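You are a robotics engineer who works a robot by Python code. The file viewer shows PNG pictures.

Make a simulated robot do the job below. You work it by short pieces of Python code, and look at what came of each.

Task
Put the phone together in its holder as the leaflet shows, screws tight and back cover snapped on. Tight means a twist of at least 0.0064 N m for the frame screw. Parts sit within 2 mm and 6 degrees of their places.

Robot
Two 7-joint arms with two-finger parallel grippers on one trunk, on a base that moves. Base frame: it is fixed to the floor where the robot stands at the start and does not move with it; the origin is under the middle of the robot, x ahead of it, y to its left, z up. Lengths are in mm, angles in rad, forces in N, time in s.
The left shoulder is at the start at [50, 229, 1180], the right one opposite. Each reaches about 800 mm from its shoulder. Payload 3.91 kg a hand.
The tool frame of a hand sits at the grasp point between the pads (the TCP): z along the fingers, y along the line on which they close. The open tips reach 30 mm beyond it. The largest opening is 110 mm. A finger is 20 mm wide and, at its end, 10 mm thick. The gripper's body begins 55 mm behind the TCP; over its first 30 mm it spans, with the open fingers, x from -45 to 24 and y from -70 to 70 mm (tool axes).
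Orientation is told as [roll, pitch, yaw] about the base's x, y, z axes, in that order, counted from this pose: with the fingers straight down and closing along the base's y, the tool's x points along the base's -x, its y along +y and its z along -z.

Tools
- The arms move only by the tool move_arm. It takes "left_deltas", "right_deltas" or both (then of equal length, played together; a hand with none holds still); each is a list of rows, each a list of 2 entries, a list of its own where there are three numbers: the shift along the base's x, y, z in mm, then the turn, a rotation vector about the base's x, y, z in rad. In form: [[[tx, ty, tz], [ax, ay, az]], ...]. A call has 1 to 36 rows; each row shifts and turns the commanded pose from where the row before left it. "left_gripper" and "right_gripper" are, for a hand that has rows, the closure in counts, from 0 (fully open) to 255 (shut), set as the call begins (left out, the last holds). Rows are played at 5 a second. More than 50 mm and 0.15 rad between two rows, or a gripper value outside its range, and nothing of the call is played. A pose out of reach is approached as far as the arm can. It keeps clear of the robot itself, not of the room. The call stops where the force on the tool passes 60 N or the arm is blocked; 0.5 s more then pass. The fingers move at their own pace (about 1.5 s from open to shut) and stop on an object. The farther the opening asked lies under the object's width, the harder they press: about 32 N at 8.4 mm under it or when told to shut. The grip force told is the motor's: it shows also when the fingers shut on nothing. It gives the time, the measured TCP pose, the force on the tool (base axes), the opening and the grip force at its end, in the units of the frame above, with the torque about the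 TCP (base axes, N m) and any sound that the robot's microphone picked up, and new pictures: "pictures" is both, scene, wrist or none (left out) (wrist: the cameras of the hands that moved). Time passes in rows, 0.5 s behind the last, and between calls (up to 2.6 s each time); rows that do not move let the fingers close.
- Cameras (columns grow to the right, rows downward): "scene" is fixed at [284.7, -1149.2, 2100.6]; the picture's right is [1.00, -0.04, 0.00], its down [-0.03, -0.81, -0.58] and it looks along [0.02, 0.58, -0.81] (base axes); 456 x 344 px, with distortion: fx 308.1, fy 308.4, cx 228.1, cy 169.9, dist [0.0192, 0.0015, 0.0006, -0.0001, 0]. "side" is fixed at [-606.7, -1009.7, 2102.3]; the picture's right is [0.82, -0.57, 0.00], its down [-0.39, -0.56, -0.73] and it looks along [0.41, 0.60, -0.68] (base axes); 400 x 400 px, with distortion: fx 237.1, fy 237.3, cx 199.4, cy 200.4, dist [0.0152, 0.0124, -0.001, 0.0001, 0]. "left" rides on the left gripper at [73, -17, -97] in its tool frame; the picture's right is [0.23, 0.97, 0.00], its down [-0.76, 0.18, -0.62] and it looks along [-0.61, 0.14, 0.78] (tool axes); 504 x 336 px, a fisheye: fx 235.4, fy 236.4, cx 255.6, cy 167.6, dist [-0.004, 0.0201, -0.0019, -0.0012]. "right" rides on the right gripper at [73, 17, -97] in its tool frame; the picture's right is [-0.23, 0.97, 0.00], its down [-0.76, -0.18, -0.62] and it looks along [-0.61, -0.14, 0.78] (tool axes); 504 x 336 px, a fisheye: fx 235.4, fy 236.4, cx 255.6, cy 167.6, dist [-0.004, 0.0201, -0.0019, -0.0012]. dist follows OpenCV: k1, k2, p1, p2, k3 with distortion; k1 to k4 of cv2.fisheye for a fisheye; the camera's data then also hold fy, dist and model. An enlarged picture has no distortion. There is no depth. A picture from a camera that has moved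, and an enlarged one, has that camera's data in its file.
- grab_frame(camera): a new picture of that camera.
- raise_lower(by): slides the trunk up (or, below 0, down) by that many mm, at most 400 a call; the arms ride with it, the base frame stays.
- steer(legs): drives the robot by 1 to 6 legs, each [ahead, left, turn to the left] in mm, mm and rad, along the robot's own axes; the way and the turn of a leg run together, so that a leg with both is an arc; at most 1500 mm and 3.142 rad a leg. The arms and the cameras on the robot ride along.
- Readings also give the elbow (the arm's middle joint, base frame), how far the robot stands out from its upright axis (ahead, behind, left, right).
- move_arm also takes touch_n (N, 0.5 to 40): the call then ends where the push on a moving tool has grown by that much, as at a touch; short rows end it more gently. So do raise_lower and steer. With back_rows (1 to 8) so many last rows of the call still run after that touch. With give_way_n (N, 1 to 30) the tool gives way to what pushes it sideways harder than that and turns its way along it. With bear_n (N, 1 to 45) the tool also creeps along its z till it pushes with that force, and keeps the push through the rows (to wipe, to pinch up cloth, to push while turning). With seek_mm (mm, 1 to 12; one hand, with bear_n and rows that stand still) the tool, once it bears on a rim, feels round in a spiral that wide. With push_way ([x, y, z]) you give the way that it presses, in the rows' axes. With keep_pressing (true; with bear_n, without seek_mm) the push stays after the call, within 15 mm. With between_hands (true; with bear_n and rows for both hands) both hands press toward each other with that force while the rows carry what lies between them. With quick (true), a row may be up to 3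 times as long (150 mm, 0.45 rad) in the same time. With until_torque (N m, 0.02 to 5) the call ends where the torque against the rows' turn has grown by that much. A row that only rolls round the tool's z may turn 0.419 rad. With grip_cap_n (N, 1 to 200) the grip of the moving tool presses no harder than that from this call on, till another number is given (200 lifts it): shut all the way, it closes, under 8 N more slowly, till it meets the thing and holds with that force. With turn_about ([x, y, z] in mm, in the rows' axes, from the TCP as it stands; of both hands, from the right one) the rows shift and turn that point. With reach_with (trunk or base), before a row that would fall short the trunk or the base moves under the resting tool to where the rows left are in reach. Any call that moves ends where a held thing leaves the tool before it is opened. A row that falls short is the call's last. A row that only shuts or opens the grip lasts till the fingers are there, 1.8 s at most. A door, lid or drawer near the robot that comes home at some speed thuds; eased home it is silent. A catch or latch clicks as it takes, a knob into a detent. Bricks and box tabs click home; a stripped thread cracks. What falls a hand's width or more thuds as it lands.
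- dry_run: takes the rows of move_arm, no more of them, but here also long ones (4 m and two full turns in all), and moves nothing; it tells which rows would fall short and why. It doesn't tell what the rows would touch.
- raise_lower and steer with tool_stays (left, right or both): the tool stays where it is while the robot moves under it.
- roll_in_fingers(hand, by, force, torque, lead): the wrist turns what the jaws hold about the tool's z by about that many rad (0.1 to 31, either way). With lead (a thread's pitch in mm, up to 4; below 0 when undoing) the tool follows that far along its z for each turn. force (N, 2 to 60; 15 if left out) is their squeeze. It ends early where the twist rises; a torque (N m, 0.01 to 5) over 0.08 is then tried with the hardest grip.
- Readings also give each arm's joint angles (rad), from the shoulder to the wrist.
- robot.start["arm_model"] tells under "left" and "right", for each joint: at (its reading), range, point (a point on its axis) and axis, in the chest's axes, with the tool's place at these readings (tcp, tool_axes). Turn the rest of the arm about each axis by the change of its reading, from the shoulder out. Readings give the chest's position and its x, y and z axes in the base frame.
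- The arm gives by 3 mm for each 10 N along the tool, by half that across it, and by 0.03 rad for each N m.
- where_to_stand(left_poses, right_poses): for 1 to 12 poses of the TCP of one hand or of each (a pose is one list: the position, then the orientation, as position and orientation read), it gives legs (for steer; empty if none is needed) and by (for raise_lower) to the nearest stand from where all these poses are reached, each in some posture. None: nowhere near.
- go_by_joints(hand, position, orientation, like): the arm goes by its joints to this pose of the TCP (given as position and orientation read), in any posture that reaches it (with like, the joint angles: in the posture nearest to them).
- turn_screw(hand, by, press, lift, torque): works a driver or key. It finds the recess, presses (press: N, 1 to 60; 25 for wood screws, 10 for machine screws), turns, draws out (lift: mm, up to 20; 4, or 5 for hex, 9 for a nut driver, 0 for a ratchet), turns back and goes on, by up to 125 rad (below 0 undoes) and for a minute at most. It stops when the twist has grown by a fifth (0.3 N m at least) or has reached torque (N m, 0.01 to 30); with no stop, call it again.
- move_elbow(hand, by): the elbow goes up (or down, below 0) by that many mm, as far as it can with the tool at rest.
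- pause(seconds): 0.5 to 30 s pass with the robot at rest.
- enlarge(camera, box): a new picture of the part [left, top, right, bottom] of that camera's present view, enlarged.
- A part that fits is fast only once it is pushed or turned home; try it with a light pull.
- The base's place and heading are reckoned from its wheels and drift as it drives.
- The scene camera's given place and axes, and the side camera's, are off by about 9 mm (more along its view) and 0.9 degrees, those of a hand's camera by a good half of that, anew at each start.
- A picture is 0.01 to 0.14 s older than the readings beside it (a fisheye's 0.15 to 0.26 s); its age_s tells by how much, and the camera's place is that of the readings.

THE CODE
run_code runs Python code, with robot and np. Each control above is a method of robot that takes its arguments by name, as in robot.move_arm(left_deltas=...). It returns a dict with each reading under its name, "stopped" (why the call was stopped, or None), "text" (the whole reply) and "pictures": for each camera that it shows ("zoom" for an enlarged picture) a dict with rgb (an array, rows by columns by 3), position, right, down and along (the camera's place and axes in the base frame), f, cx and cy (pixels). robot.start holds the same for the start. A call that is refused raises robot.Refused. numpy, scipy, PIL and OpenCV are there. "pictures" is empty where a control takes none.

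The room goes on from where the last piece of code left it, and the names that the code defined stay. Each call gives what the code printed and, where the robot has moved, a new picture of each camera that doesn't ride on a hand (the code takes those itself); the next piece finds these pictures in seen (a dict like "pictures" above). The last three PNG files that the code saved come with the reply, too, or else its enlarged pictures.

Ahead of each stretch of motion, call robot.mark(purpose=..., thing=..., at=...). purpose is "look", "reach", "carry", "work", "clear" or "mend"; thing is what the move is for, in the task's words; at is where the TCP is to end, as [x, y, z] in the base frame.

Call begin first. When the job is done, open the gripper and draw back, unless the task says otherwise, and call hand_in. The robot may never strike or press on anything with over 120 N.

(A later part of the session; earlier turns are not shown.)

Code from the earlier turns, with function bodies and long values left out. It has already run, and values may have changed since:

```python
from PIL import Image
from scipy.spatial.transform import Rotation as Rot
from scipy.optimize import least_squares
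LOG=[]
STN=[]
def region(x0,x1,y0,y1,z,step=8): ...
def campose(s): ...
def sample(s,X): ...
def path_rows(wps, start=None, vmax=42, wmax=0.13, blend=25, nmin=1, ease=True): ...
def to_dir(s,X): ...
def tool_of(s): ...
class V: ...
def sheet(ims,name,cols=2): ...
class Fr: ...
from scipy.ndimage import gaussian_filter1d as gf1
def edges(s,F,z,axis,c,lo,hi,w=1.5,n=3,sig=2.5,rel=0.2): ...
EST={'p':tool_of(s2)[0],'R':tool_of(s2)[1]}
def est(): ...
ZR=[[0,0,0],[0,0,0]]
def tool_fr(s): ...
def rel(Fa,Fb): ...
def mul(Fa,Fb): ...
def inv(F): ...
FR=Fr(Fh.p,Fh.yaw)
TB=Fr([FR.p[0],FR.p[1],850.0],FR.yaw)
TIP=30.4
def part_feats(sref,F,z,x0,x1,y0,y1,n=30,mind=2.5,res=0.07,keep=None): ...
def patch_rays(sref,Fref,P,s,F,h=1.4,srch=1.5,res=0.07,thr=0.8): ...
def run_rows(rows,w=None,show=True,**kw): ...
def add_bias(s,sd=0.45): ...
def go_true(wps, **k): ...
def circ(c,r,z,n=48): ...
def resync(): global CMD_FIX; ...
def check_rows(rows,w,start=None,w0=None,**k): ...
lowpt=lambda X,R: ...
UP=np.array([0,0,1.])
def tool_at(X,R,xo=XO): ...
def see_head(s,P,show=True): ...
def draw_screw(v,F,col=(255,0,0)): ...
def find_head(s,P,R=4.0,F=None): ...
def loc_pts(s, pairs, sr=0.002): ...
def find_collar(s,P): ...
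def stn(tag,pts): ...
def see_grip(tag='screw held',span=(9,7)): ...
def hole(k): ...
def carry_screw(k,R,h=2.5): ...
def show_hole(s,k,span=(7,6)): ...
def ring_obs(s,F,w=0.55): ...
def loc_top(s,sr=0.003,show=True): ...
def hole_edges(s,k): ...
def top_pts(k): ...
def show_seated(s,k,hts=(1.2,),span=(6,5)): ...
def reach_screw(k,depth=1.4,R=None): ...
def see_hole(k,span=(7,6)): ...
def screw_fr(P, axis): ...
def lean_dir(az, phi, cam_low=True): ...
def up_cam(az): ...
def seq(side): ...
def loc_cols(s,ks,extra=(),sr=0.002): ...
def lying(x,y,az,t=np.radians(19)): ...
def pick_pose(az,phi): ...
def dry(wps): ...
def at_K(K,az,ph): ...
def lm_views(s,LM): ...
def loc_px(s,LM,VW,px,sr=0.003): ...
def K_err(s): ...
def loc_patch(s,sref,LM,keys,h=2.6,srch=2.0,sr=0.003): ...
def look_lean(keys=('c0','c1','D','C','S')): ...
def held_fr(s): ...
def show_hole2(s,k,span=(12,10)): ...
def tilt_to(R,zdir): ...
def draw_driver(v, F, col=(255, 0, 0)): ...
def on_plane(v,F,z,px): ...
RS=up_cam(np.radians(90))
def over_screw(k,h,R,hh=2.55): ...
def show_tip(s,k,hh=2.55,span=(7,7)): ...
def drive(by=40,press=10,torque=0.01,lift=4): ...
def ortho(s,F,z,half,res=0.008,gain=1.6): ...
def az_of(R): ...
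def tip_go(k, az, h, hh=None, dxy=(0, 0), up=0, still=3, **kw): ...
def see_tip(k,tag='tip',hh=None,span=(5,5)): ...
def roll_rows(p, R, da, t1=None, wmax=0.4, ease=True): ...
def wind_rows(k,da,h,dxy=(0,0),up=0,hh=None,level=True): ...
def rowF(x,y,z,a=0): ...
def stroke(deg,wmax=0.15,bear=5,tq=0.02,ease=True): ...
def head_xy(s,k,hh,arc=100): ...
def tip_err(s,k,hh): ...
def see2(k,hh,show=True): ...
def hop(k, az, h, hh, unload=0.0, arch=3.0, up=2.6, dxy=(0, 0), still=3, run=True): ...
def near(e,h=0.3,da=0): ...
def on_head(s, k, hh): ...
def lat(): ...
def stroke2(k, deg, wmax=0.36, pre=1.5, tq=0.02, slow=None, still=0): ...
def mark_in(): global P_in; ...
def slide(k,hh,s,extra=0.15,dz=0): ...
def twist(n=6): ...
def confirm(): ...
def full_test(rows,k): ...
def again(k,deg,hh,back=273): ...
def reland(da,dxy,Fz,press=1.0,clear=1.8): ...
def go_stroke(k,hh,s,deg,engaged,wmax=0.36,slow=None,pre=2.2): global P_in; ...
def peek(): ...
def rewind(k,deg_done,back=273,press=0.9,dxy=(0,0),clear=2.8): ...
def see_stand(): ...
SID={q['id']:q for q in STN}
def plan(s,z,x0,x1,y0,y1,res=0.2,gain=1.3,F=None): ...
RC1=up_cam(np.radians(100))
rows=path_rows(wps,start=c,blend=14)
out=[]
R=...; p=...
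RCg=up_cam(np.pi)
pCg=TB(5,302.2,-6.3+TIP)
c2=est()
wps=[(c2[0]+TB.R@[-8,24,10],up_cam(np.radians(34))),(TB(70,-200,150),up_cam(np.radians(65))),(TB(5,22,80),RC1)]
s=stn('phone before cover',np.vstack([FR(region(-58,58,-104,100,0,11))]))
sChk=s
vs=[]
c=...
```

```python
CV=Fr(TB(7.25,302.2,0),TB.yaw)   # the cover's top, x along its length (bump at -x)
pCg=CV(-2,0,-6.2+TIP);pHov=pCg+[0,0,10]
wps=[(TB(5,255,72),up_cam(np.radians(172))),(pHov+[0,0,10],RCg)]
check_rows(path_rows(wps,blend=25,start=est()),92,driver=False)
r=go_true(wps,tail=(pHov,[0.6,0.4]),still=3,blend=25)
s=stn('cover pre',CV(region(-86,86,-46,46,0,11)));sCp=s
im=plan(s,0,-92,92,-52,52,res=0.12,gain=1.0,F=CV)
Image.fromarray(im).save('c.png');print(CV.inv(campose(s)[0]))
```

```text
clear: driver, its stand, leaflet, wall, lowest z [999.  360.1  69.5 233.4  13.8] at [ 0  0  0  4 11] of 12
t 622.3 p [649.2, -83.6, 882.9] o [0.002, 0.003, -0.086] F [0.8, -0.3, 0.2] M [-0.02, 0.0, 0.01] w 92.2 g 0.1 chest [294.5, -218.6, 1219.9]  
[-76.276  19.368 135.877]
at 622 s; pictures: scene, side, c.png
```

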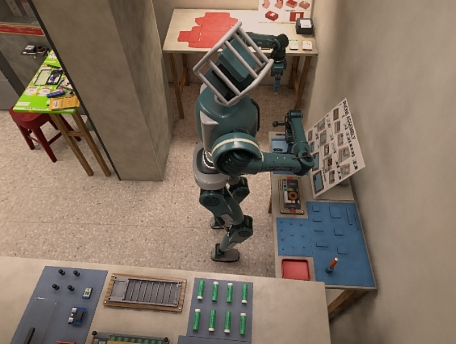

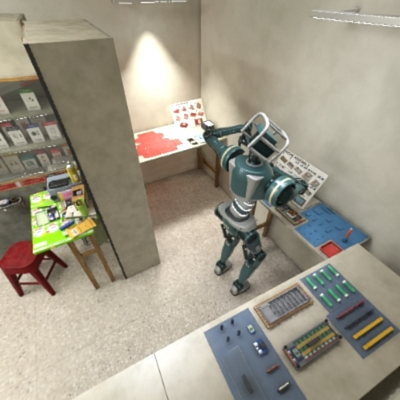

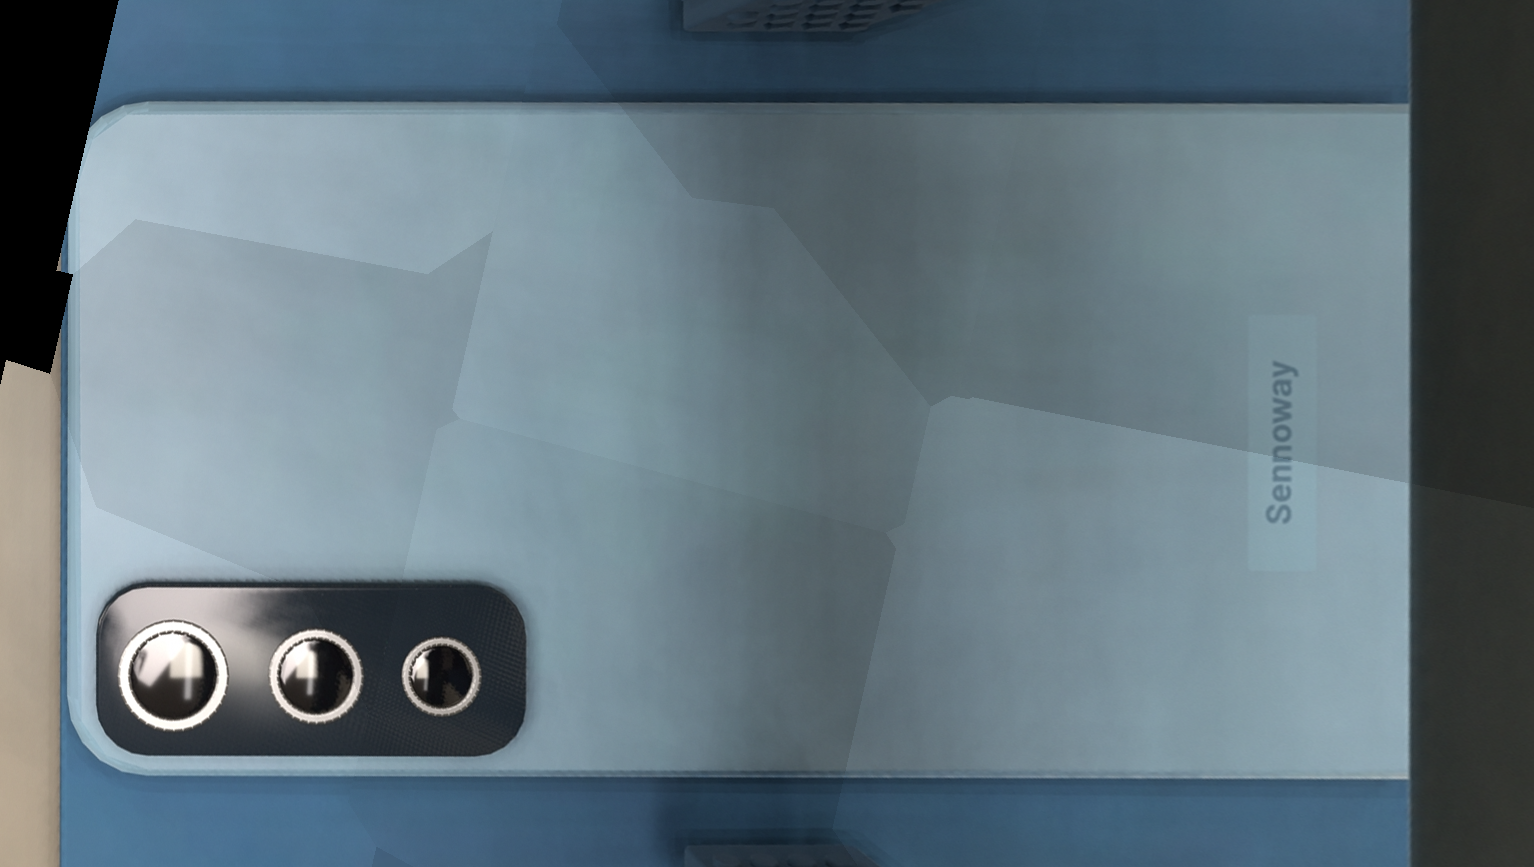

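```python
def ring_ctr(s,F,c,r,z):
    # centre of a bright lens ring by its outer edge
    c=np.array(c,float)
    for it in range(3):
        an=np.linspace(0,2*np.pi,48,endpoint=False);rr=np.arange(r-1.2,r+1.6,0.02) if it else np.arange(r-2.2,r+2.4,0.02)
        P=np.stack([c[0]+rr[None]*np.cos(an)[:,None],c[1]+rr[None]*np.sin(an)[:,None],np.full((48,len(rr)),z)],-1);g=gf1(sample(s,F(P))[0].astype(float).mean(2),3,axis=1,order=1)
        if it==0: k=np.array([np.nonzero(g_<0.6*g_.min())[0][-1] for g_ in g])
        else: k=g.argmin(1)
        Q=P[np.arange(48),k,:2];q=least_squares(lambda x:(np.linalg.norm(Q-x[:2],axis=1)-x[2])/0.05,np.r_[c,r],loss='cauchy');c,r=q.x[:2],q.x[2]
    return c,r
L0=[((-72,-28),6.4),((-55.3,-28),5.4),((-40.5,-28),4.6)]
for q in(SID[2],SID[3],SID[5],sCp):
    C_=CV.inv(campose(q)[0]);o=[ring_ctr(q,CV,(c[0]+(1 if q is sCp else 0),c[1]+(-0.5 if q is sCp else 0)),r,2.0) for c,r in L0];print(q['id'],C_.round(1),[(c.round(2).tolist(),round(r,2)) for c,r in o])
PT=part_feats(SID[2],CV,0,59.5,64.5,-11,10,n=10,mind=2.0);print(len(PT))
for q in(SID[3],sCp):
    ry=patch_rays(SID[2],CV,PT,q,CV,h=2.0,srch=3.0,thr=0.7);C,R=campose(q);Cl=CV.inv(C);out=[]
    for _,p,d in ry:
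        dl=CV.R.T@R@d;out.append((Cl+dl*(0-Cl[2])/dl[2]-p)[:2])
    print(q['id'],len(ry),np.median(out,0) if out else None)
```

```text
2 [ -68.4 -109.6  202.1] [([-71.98, -26.91], np.float64(6.37)), ([-55.4, -26.9], np.float64(5.45)), ([-40.8, -26.9], np.float64(4.54))]
3 [ -73.2 -100.6  132.8] [([-71.92, -26.78], np.float64(6.44)), ([-55.29, -26.78], np.float64(5.54)), ([-40.72, -26.8], np.float64(4.61))]
5 [-70.1 -99.1 127.8] [([-71.93, -26.68], np.float64(6.44)), ([-55.32, -26.69], np.float64(5.54)), ([-40.73, -26.71], np.float64(4.61))]
243 [-76.3  19.4 135.9] [([-71.32, -28.31], np.float64(6.37)), ([-54.5, -28.35], np.float64(5.43)), ([-39.66, -28.39], np.float64(4.49))]
2
3 2 [0.118 0.094]
243 0 None
at 622 s; pictures: none, as the robot has not moved
```

```python
for q in(SID[2],SID[3],SID[4],SID[5],sChk,sCp): print(q['id'],(q['tcp'][0]-tool_of(q)[0]).round(2))
for x in(-60,-30,30,60): print(x,edges(sCp,CV,-1,1,39.9,x-5,x+5,w=1.5,n=2),edges(sCp,CV,-1,1,-41.4,x-5,x+5,w=1.5,n=2))
print(edges(sCp,CV,-1,0,-84,-25,-10,w=1.5,n=3))
T_=tool_fr(sCp);print(CV.inv(T_(0,0,TIP)),az_of(T_.R))
```

```text
2 [ 0.49  0.86 -0.65]
3 [-1.14  0.31  0.4 ]
4 [ 1.95 -0.46  0.79]
5 [ 0.76 -0.24  2.46]
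242 [0.37 0.86 1.16]
243 [-0.18 -0.92 -1.61]
-60 [(38.47, -3.3), (40.02, -9.6)] [(-41.5, 8.1), (-40.73, 2.7)]
-30 [(39.04, -2.0), (39.93, -7.9)] [(-41.58, 8.4), (-40.78, 2.8)]
30 [(39.82, -7.9)] [(-41.76, 8.5), (-41.46, -2.3)]
60 [(39.77, -8.7)] [(-41.84, 9.8), (-41.51, -2.0)]
[(-84.89, -9.4), (-84.69, 3.0), (-84.04, 14.4)]
[-2.091  0.061  3.8  ] 179.97708168819477
at 622 s; pictures: none, as the robot has not moved
```

```python
fix=np.array([-1.1,0.61,-2.1]);sCp['Cb']=campose(sCp)[0]+CV.R@fix;EST['p']=tool_of(sCp)[0];add_bias(sCp,0.6)
d=CV.R@np.array([0.5,-0.55,-7.7])
r=run_rows([[(d*[1,1,0.45]).tolist(),[0,0,0]],[[0,0,d[2]*0.35],[0,0,0]],[[0,0,d[2]*0.2],[0,0,0]],ZR,ZR])
if abs(r['right_force'][2])<2.5:
    r=run_rows([ZR]*3,w=73.5)
s=stn('cover gripped',CV(region(-86,86,-46,46,0,11)));sCg=s
for x in(-60,-30,30,60): print(x,edges(s,CV,-1,1,40.2,x-5,x+5,w=1.5,n=2),edges(s,CV,-1,1,-40.2,x-5,x+5,w=1.5,n=2))
print(edges(s,CV,-1,0,-85,-25,-10,w=1.5,n=3));print([ring_ctr(s,CV,c,r_,2.0) for c,r_ in(((-72,-26.9),6.4),((-55.3,-26.9),5.4),((-40.8,-26.9),4.6))])
sheet([V(s,CV(0,41,-3),(16,12),750,gain=1.3,up=UP),V(s,CV(0,-41,-3),(16,12),750,gain=1.3,up=UP)],'c.png')
```

```text
t 623.5 p [651.1, -83.9, 876.8] o [0.002, 0.003, -0.086] F [0.2, 0.4, 0.1] M [-0.02, -0.01, 0.03] w 92.2 g 0.1 chest [294.4, -218.6, 1219.9]  
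t 624.7 p [651.2, -84.2, 876.7] o [0.002, 0.003, -0.086] F [0.3, -0.3, 0.1] M [0.0, 0.05, 0.01] w 79.0 g 19.2 chest [294.5, -218.7, 1219.9]  
-60 [(38.85, -3.5), (40.37, -9.9)] [(-39.61, 8.3), (-38.88, 2.6)]
-30 [(39.5, -1.9), (40.36, -9.0)] [(-39.65, 9.5), (-38.9, 2.6)]
30 [(40.33, -10.3)] [(-39.74, 9.3), (-39.46, -2.3)]
60 [(40.31, -10.4)] [(-39.79, 10.1), (-39.48, -2.0)]
[(-86.22, 13.7), (-84.62, 3.2)]
[(array([-73.764, -26.707]), np.float64(6.2252727393338265)), (array([-57.255, -26.734]), np.float64(5.313659426823048)), (array([-42.701, -26.748]), np.float64(4.389507845298048))]
at 625 s; pictures: scene, side, c.png
```

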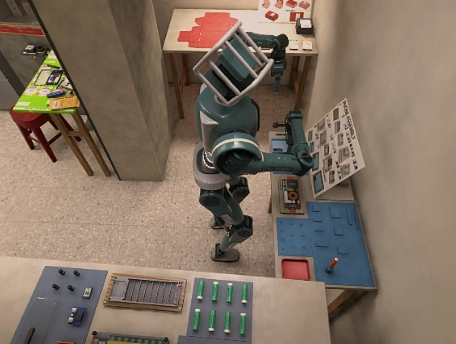

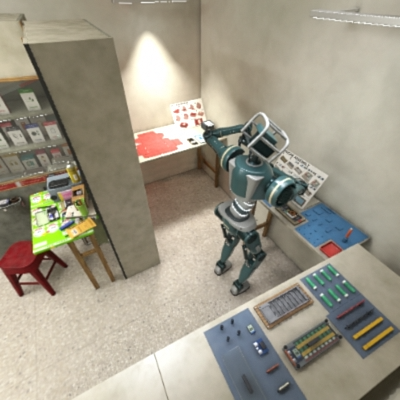

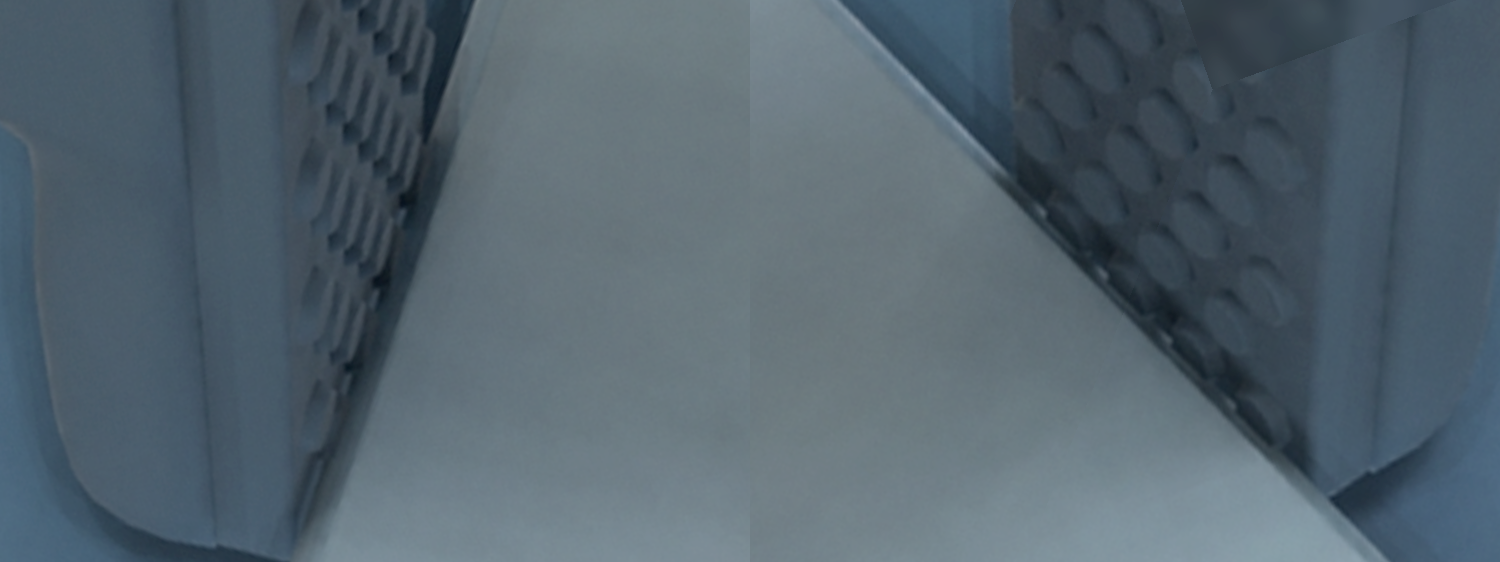

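```python
CVg=Fr(CV(-1.46,0.33,-0.3),CV.yaw-0.001);GC=rel(tool_fr(sCg),CVg);print('cover in tool',GC,GC.R.round(3))
def cover_tg(z): return Fr(FR(0,0,z),FR.yaw-np.pi/2)     # z: height of the cover's top over the deck
def tool_at(z):
    T=mul(cover_tg(z),inv(GC));return T(0,0,0),T.R
pS,RSv=tool_at(15.3);print(pS,az_of(RSv),RSv[:,2])
RSv=up_cam(np.radians(az_of(RSv)));pS=cover_tg(15.3)(0,0,0)-RSv@GC(0,0,0)
c=est();wps=[(c[0]+[0,0,26],c[1]),(TB(0,200,60),up_cam(np.radians(158))),(pS+[0,0,14],RSv),(pS+[0,0,5],RSv)]
rows=path_rows(wps,start=c,blend=12);check_rows(rows,80,driver=False)
p,R=c;out=[]
for d,v in rows:
    p=p+d;R=Rot.from_rotvec(v).as_matrix()@R;Q=TB.inv(mul(Fr(p,R=R),GC)([[a,b,-7.3] for a in(-85,85) for b in(-40,40)]));out.append([Q[:,0].max().round(0),Q[:,1].mean().round(0),Q[:,2].min().round(0)])
print(np.array(out).tolist())
robot.mark(purpose='carry',thing='back cover',at=(pS-[0,0,8.5]).round(1).tolist())
r=go_true(wps,tail=(pS,[0.6,0.4]),still=3,blend=12)
s=stn('cover over',FR(region(-60,60,-70,100,0,11)));sCo=s
Image.fromarray(plan(s,-1.8,-62,62,-90,104,res=0.14,gain=1.2,F=FR)).save('c.png')
```

```text
cover in tool Fr([-1.21  0.22 24.7 ], yaw -3.1407, up [0.003 0.002]) [[-1.    -0.001  0.003]
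 [-0.001  1.     0.002]
 [-0.003  0.002 -1.   ]]
[ 618.227 -381.641  896.55 ] 90.04897625974841 [ 0.002  0.003 -1.   ]
clear: driver, its stand, leaflet, wall, lowest z [999.  326.5  66.7 238.8   3.4] at [ 0 13 13  6  0] of 14
[[91.0, 302.0, 11.0], [93.0, 277.0, 20.0], [95.0, 240.0, 24.0], [95.0, 205.0, 27.0], [95.0, 179.0, 28.0], [93.0, 156.0, 28.0], [90.0, 133.0, 28.0], [84.0, 110.0, 28.0], [78.0, 87.0, 28.0], [69.0, 64.0, 28.0], [60.0, 42.0, 28.0], [49.0, 19.0, 28.0], [41.0, 2.0, 26.0], [40.0, 1.0, 19.0]]
t 628.6 p [618.5, -379.0, 896.3] o [0.001, 0.002, -1.656] F [0.1, 0.7, -0.1] M [0.01, -0.02, -0.03] w 79.0 g 19.1 chest [295.7, -217.8, 1221.1]
at 629 s; pictures: scene, side, c.png
```

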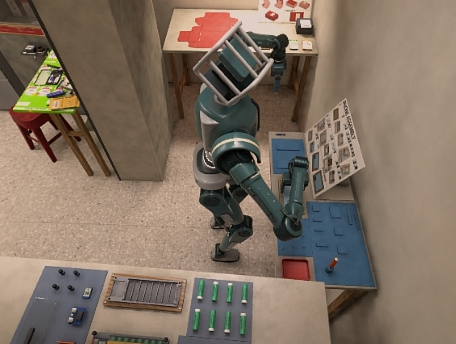

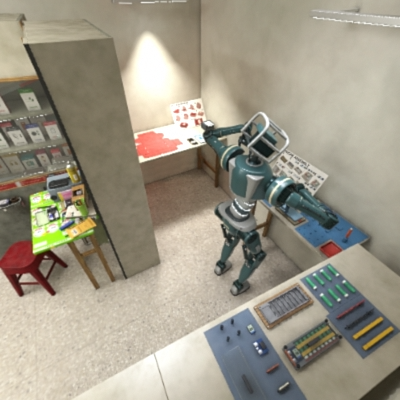

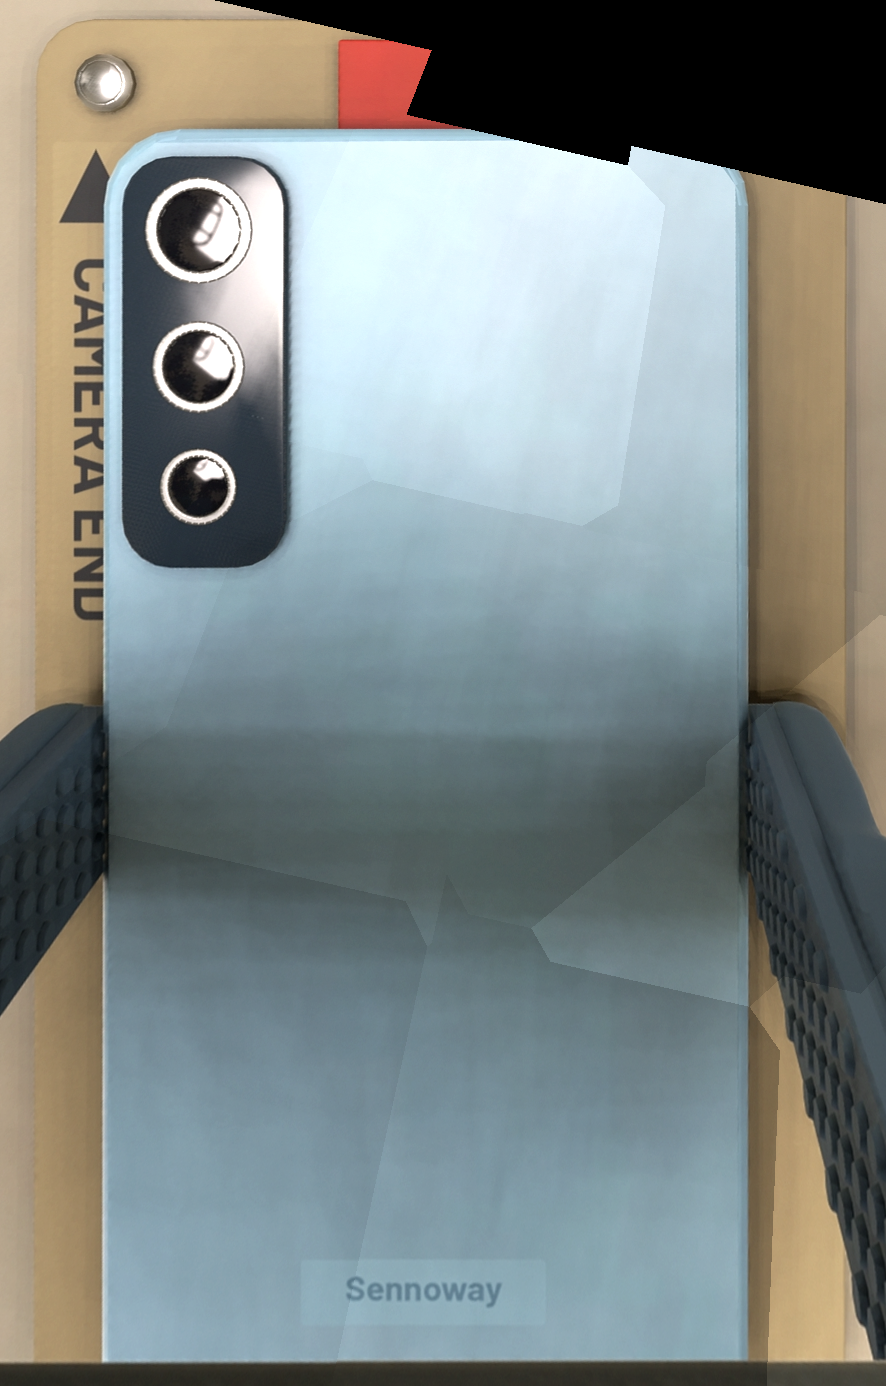

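```python
ZHo=-1.8
PHf=part_feats(sChk,FR,ZHo,-54,-48.6,18,88,n=24,mind=2.0);print(len(PHf),PHf[:,0].round(1))
HE=[(0,-56.5,40,60),(0,-56.5,70,85),(0,-56.5,-70,-45),(0,56.5,20,40),(0,56.5,50,70),(1,101.5,-46,-30)]
for ax,c_,lo,hi in HE: print(ax,c_,lo,edges(sChk,FR,ZHo,ax,c_,lo,hi,w=2.5,n=3),edges(sCo,FR,ZHo,ax,c_,lo,hi,w=2.5,n=3))
ry=patch_rays(sChk,FR,PHf,sCo,FR,h=1.3,srch=2.5,thr=0.8);C,R=campose(sCo);Cl=FR.inv(C)
for _,p,d in ry:
    dl=FR.R.T@R@d;print(p[:2].round(1),(Cl+dl*(ZHo-Cl[2])/dl[2]-p)[:2].round(2))
print(Cl,FR.inv(campose(sChk)[0]))
```

```text
22 [-50.8 -48.8 -50.7 -50.7 -48.8 -50.7 -52.7 -50.7 -50.7 -50.7 -50.7 -50.7 -50.7 -50.7 -49.  -50.8 -50.8 -49.6 -48.8 -48.8 -48.8 -50.3]
0 -56.5 40 [(-56.37, -0.9), (-56.11, 0.7), (-54.06, 0.3)] [(-58.9, -0.4), (-57.1, -1.5), (-56.89, 0.7)]
0 -56.5 70 [(-58.65, -0.4), (-56.32, -1.3), (-56.06, 0.8)] [(-57.05, -1.5), (-56.82, 0.7), (-54.68, 0.5)]
0 -56.5 -70 [(-58.9, -0.3), (-57.85, -0.3), (-56.32, 0.8)] [(-58.07, -0.2), (-57.35, -0.7), (-54.85, -0.2)]
0 56.5 20 [(56.19, -2.1), (56.5, 1.2), (57.52, 1.0)] [(56.15, -2.6), (56.44, 1.5), (57.9, 1.4)]
0 56.5 50 [(56.1, -2.4), (56.57, 0.9), (57.97, 0.8)] [(56.21, -2.9), (56.45, 2.1), (57.75, 1.5)]
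1 101.5 -46 [(102.37, -4.9), (102.62, 1.3), (103.71, 1.4)] [(101.23, -3.9), (101.4, 3.8), (103.75, -1.5)]
[-50.8  59.1] [-0.76 -1.43]
[-48.8  61. ] [-0.75 -1.42]
[-50.7  41.6] [-0.81 -1.53]
[-50.7  63.9] [-0.76 -1.38]
[-48.8  38.7] [-0.8  -1.56]
[-50.7  36.8] [-0.81 -1.57]
[-52.7  74.3] [-0.78 -1.28]
[-50.7  46.8] [-0.77 -1.53]
[-50.7  54. ] [-0.76 -1.48]
[-50.7  51.9] [-0.76 -1.49]
[-50.7  34. ] [-0.8  -1.59]
[-50.7  23.2] [-0.81 -1.68]
[-50.7  30.2] [-0.81 -1.63]
[-50.7  28. ] [-0.81 -1.64]
[-49.   65.7] [-0.75 -1.36]
[-50.8  43.8] [-0.79 -1.54]
[-50.8  25.4] [-0.82 -1.67]
[-49.6  20.7] [-0.82 -1.7 ]
[-48.8  82.8] [-0.72 -1.19]
[-48.8  26.8] [-0.84 -1.67]
[-48.8  44.8] [-0.72 -1.54]
[-50.3  68.5] [-0.75 -1.34]
[ 19.208  75.602 141.58 ] [ 12.007 100.319 174.594]
at 629 s; pictures: none, as the robot has not moved
```

```python
def loc_holder(s):
    for srch in(2.5,0.6):
        C0,R0=campose(s);ry=[(FR(p),d) for _,p,d in patch_rays(sChk,FR,PHf,s,FR,h=1.3,srch=srch,thr=0.8)];eo=[]
        for lo,hi,x0 in((20,40,56.19),(50,70,56.12)):
            e_=[a for a in edges(s,FR,ZHo,0,x0,lo,hi,w=min(srch,1.5),n=3) if a[1]<-1.2]
            if e_: eo.append((x0,to_dir(s,FR(e_[0][0],(lo+hi)/2,ZHo))))
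        def cam(v): return C0+v[:3],Rot.from_rotvec(v[3:]*1e-3).as_matrix()@R0
        def f(v):
            C_,R_=cam(v);r=[]
            for P,d in ry: x=(P-C_)@R_;n=np.linalg.norm(x);r.append((x/n-d)*n/0.04)
            Cl=FR.inv(C_)
            for x0,d in eo: dl=FR.R.T@R_@d;r.append([(Cl[0]+dl[0]*(ZHo-Cl[2])/dl[2]-x0)/0.06])
            return np.r_[np.concatenate(r),v[:3]/3,v[3:]/3]
        q=least_squares(f,np.zeros(6),loss='soft_l1');s['Cb'],s['Rb']=cam(q.x)
    print('  holder',len(ry),len(eo),'res %.2f'%np.median(np.abs(q.fun)))
    if s is STN[-1]: EST['p'],EST['R']=tool_of(s)
def cover_err(s):
    F=mul(tool_fr(s),GC);o=[ring_ctr(s,F,c,r_,2.2) for c,r_ in(((-72.3,-27.0),6.3),((-55.7,-27.0),5.4),((-41.1,-27.0),4.5))]
    print('  rings',[c.round(2).tolist() for c,_ in o],'edges',[edges(s,F,-1,1,y,x-5,x+5,w=1.2,n=1) for y in(40.1,-40.1) for x in(-45,45)])
    e=rel(cover_tg(0),F);c=FR.inv(F(0,0,0));print('cover at',c.round(2),'yaw %.4f'%e.yaw,'ends z',FR.inv(F([[-85,0,0],[85,0,0],[0,40,0],[0,-40,0]]))[:,2].round(2));return c,e.yaw
cover_err(sCg)
loc_holder(sCo);c_,yw=cover_err(sCo);add_bias(sCo)
r=run_rows([rowF(-c_[0],-c_[1],-1.8),rowF(0,0,-(c_[2]-9.6-1.8))]+[ZR]*3)
s=stn('cover low',FR(region(-60,60,-70,100,0,11)));sCl=s;loc_holder(s);c_,yw=cover_err(s)
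```

```text
rings [[-72.27, -27.15], [-55.75, -27.15], [-41.19, -27.16]] edges [[(40.03, -9.1)], [(40.09, -10.1)], [(-40.13, 10.4)], [(-40.19, 9.4)]]
cover at [  5.75 302.    -6.54] yaw 1.5695 ends z [-6.54 -6.54 -6.54 -6.54]
  holder 22 2 res 0.16
  rings [[-72.29, -27.14], [-55.76, -27.17], [-41.24, -27.17]] edges [[(40.0, -8.5)], [(40.01, -5.8)], [(-40.12, 13.9)], [(-40.19, 10.2)]]
cover at [ 0.36  1.5  14.34] yaw 0.0023 ends z [14.04 14.63 14.34 14.33]
t 629.7 p [618.3, -381.2, 891.5] o [0.003, 0.003, -1.655] F [1.4, 0.0, 0.4] M [0.04, -0.04, -0.05] w 79.0 g 19.1 chest [295.7, -217.7, 1221.1]  
  holder 22 2 res 0.10
  rings [[-72.3, -27.15], [-55.78, -27.19], [-41.26, -27.17]] edges [[(40.02, -7.2)], [(40.06, -8.6)], [(-40.12, 7.6)], [(-40.2, 11.7)]]
cover at [-0.04 -0.15  8.68] yaw 0.0015 ends z [8.4  8.96 8.68 8.69]
at 630 s; pictures: scene, side, 2842_zoom.png, 2843_zoom.png, 2844_zoom.png
```

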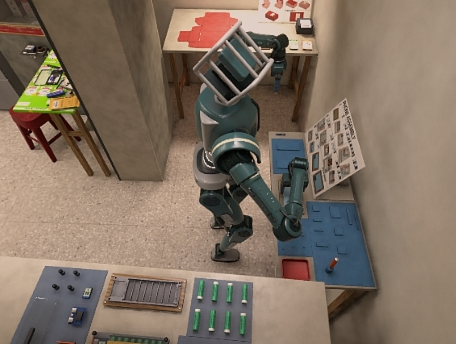

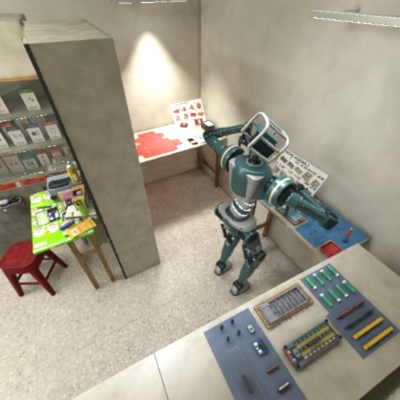

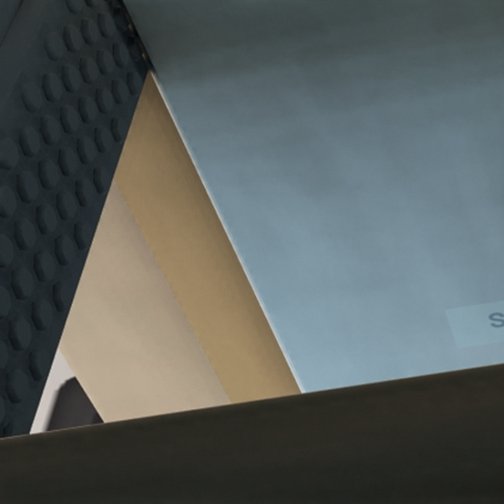

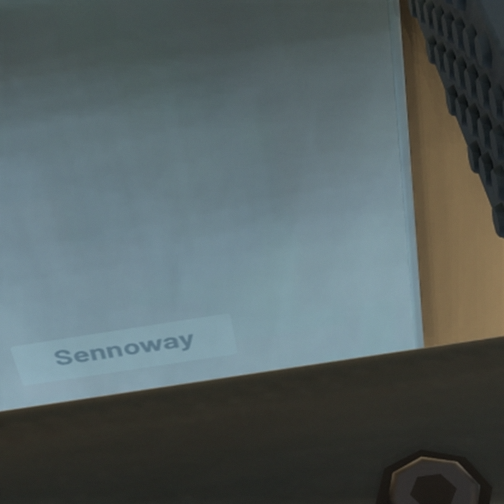

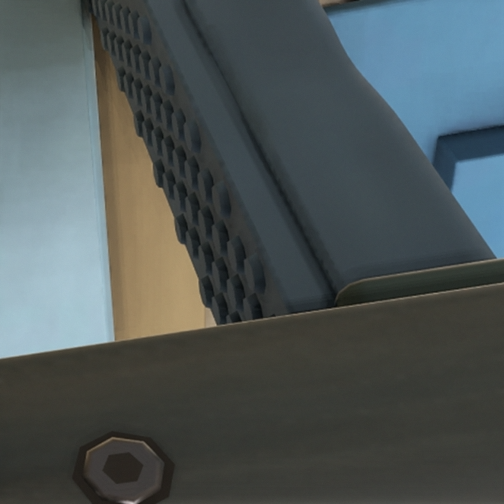

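```python
robot.mark(purpose='work',thing='back cover',at=(EST['p']-[0,0,2]).round(1).tolist())
r=run_rows([rowF(0,0.1,-1.2),rowF(0,0,-1.0),rowF(0,0,-0.8)]+[ZR]*3)
s=stn('cover down',FR(region(-60,60,-70,100,0,11)));loc_holder(s);c_,yw=cover_err(s)
Image.fromarray(plan(s,5,-62,62,-80,104,res=0.2,gain=1.1,F=FR)).save('c.png')
```

```text
t 631.0 p [617.8, -381.4, 889.8] o [0.002, 0.003, -1.656] F [4.1, 0.4, 2.5] M [0.06, 0.1, -0.06] w 79.0 g 19.0 chest [295.9, -217.7, 1221.1]  ['heard: snap']
  holder 22 2 res 0.14
  rings [[-72.3, -27.15], [-55.82, -27.15], [-41.27, -27.18]] edges [[(40.03, -8.6)], [(40.07, -8.8)], [(-40.12, 8.0)], [(-40.18, 11.1)]]
cover at [0.32 0.16 7.7 ] yaw 0.0017 ends z [7.49 7.91 7.58 7.82]
at 631 s; pictures: scene, side, c.png
```

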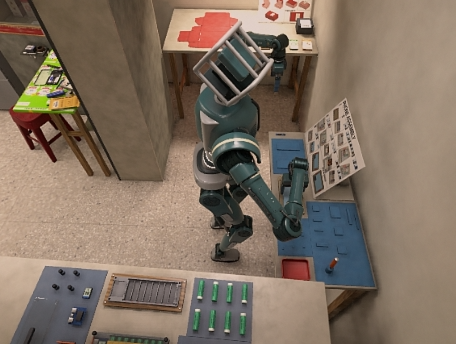

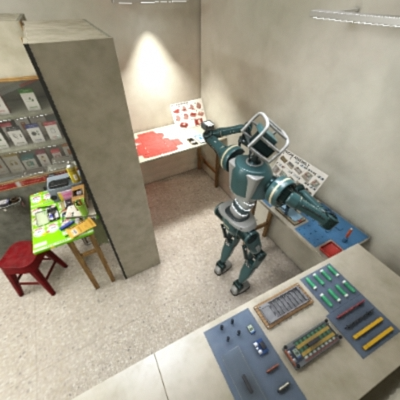

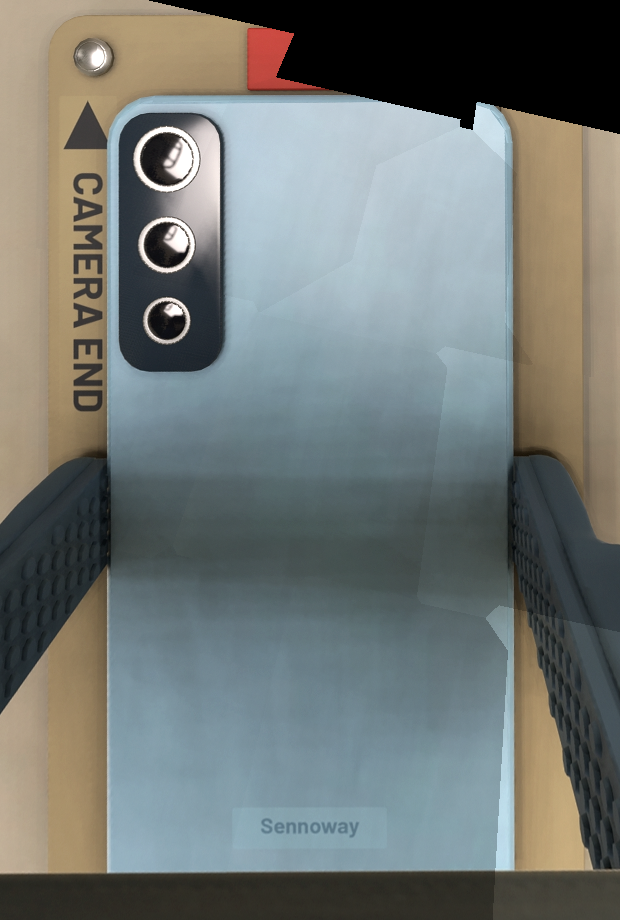

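```python
r=run_rows([rowF(0.7,0,-1.0),rowF(0,0,-1.0),rowF(0,0,-0.8)]+[ZR]*3)
EST['p']=EST['p']+FR.R@[-0.7,0,2.7]
s=stn('cover pressed',FR(region(-60,60,-70,100,0,11)));loc_holder(s);c_,yw=cover_err(s)
Image.fromarray(plan(s,5,-62,62,-80,104,res=0.3,gain=1.1,F=FR)).save('c.png')
```

```text
t 632.3 p [617.9, -381.4, 889.8] o [0.002, 0.003, -1.656] F [0.4, -1.0, 9.7] M [0.03, 0.15, -0.09] w 79.0 g 18.7 chest [295.2, -217.7, 1221.1]  
  holder 22 2 res 0.15
  rings [[-72.3, -27.18], [-55.81, -27.18], [-41.27, -27.19]] edges [[(40.02, -7.8)], [(40.06, -8.6)], [(-40.14, 8.0)], [(-40.2, 11.1)]]
cover at [0.34 0.16 7.7 ] yaw 0.0019 ends z [7.44 7.96 7.58 7.81]
at 632 s; pictures: scene, side, c.png
```

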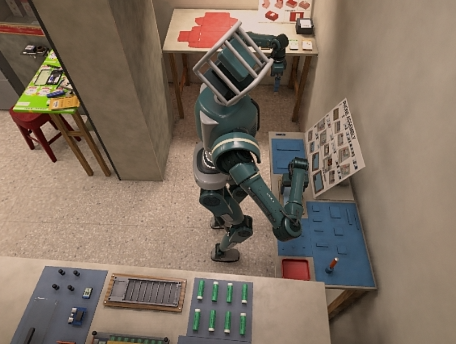

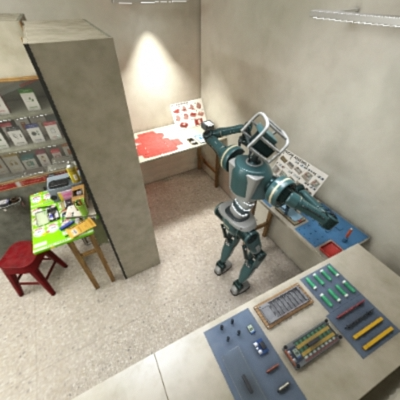

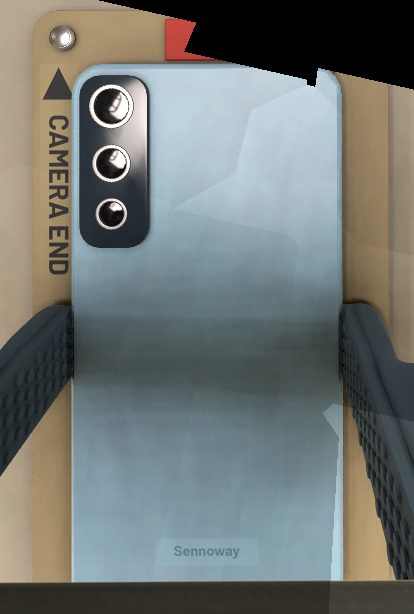

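```python
pEnd=TB(-25,-25,170)
robot.mark(purpose='clear',thing='back cover',at=pEnd.round(1).tolist())
r=run_rows([rowF(0,0,1.6),rowF(0,0,1.2),ZR]);EST['p']=EST['p']-[0,0,2.8];resync()
c=est();rows=[ZR,ZR]+path_rows([(c[0]+[0,0,30],c[1]),(pEnd,c[1])],start=c,blend=12,vmax=32)
r=run_rows(rows+[ZR]*3,w=100)
s=stn('finished',FR(region(-62,62,-104,104,0,9)));sFin=s
Image.fromarray(plan(s,4,-66,66,-112,110,res=0.16,gain=1.1,F=FR)).save('c.png')
```

```text
t 633.0 p [617.9, -381.4, 889.8] o [0.002, 0.003, -1.656] F [1.4, -1.1, 2.9] M [0.05, 0.06, -0.06] w 79.0 g 19.1 chest [295.6, -217.7, 1220.9]  
t 635.8 p [591.4, -406.1, 1020.2] o [0.002, 0.003, -1.656] F [0.7, -0.1, 0.5] M [-0.02, -0.01, -0.04] w 99.9 g 0.1 chest [295.6, -217.7, 1221.1]
at 636 s; pictures: scene, side, c.png
```

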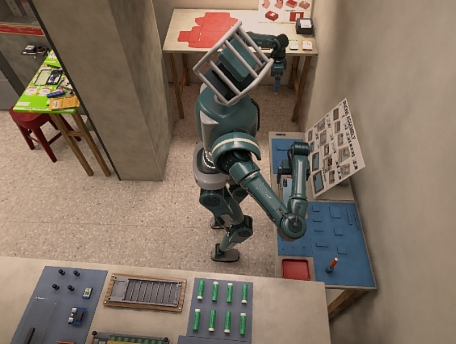

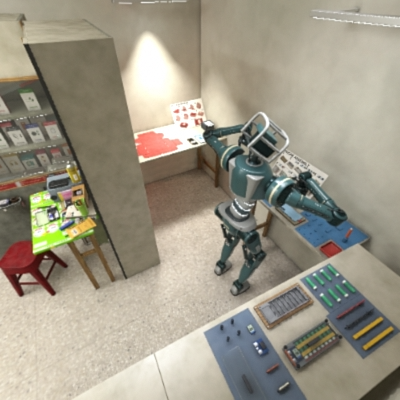

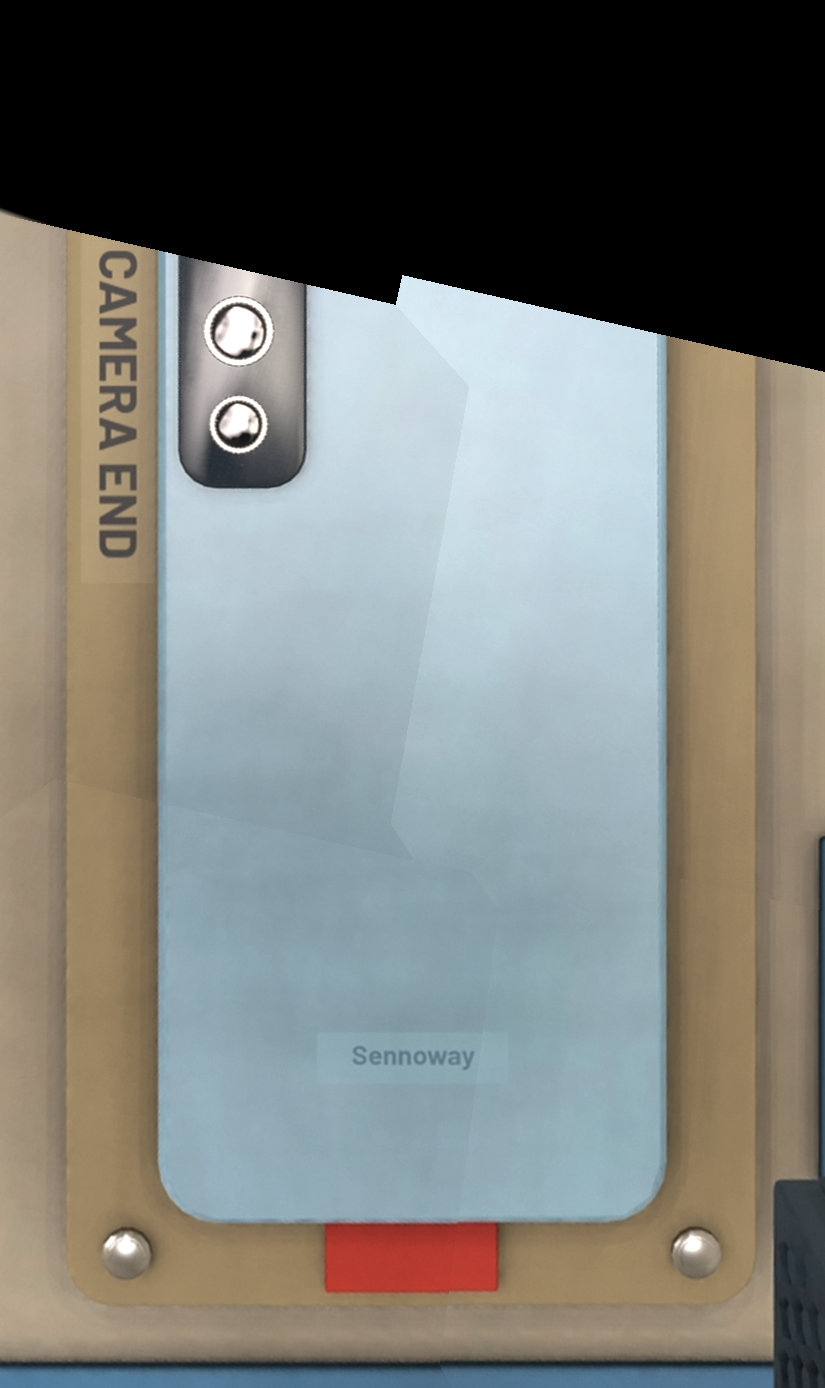

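```python
for l in LOG:
    h=[x for x in l.get('text','').split('\n') if 'heard' in x]
    if h: print(l['time_s'],h)
z=robot.enlarge(camera='scene',box=[255,120,385,295])['pictures']['zoom']['rgb'];Image.fromarray(z).resize((z.shape[1]*2,z.shape[0]*2),Image.LANCZOS).save('a.png')
g=robot.grab_frame(camera='right')['pictures']['right']['rgb'];Image.fromarray(g[::-1,::-1]).resize((1260,840),Image.LANCZOS).save('b.png')
g=robot.grab_frame(camera='left')['pictures']['left']['rgb'];Image.fromarray(g[::-1,::-1]).resize((1008,672),Image.LANCZOS).save('c.png')
```

```text
35.6 ['heard: snap']
44.5 ['heard: snap']
46.4 ['heard: snap']
50.8 ['heard: pop']
54.1 ['heard: snap']
66.3 ['heard: snap']
76.8 ['heard: snap']
86.5 ['heard: snap']
98.2 ['heard: snap']
111.3 ['heard: snap']
122.3 ['heard: snap']
133.8 ['heard: snap']
149.4 ['heard: snap']
178.5 ['heard: snap']
195.1 ['heard: snap']
208.3 ['heard: snap']
217.7 ['heard: snap']
230.6 ['heard: snap']
257.0 ['heard: pop']
258.9 ['heard: snap']
631.0 ['heard: snap']
at 636 s; pictures: a.png, b.png, c.png
```

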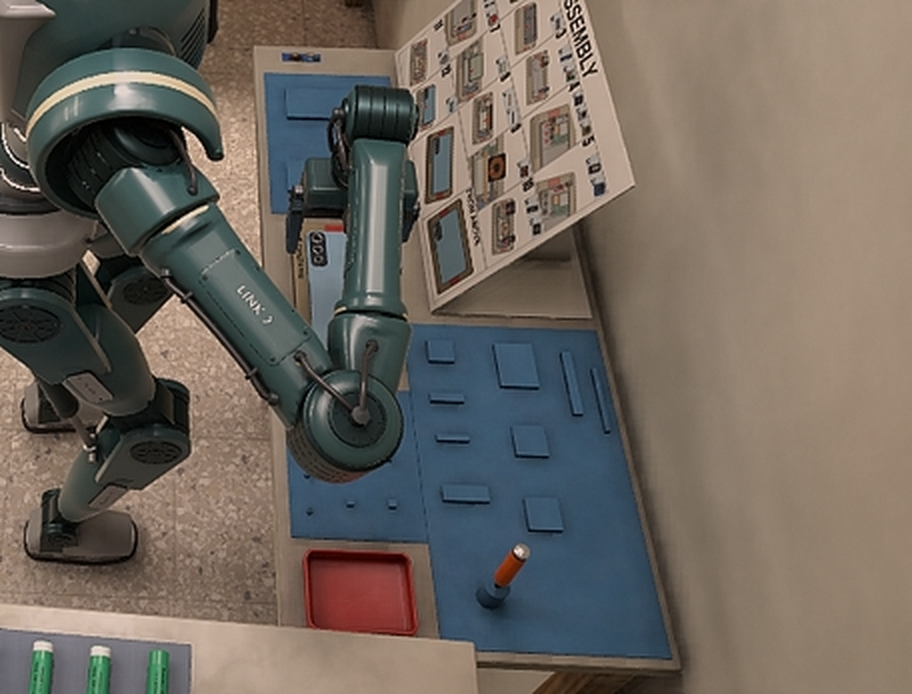

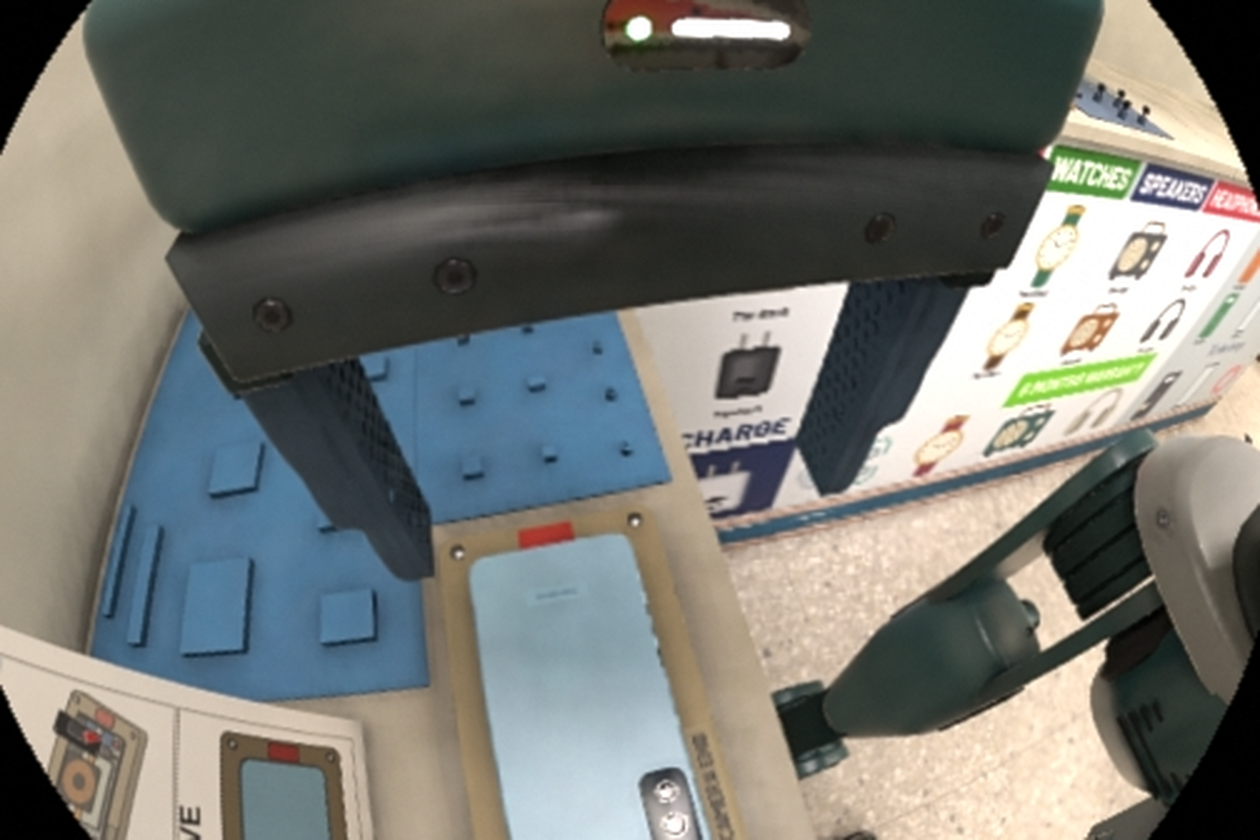

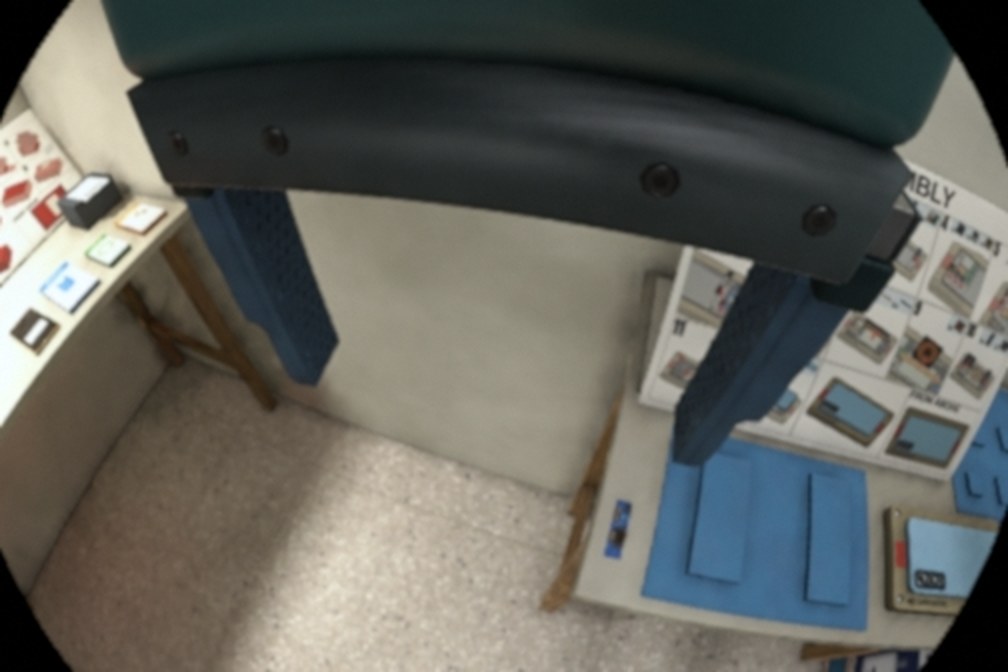

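```python
from PIL import Image
for cam in ["scene","right"]:
    r=robot.grab_frame(camera=cam)
    p=list(r["pictures"].values())[0]
    im=Image.fromarray(np.asarray(p["rgb"]).astype(np.uint8))
    im.resize((im.width*2,im.height*2),Image.LANCZOS).save(f"final_{cam}.png")
    print(r["text"][:900])
```

```text
taken
taken
at 636 s; pictures: final_scene.png, final_right.png
```

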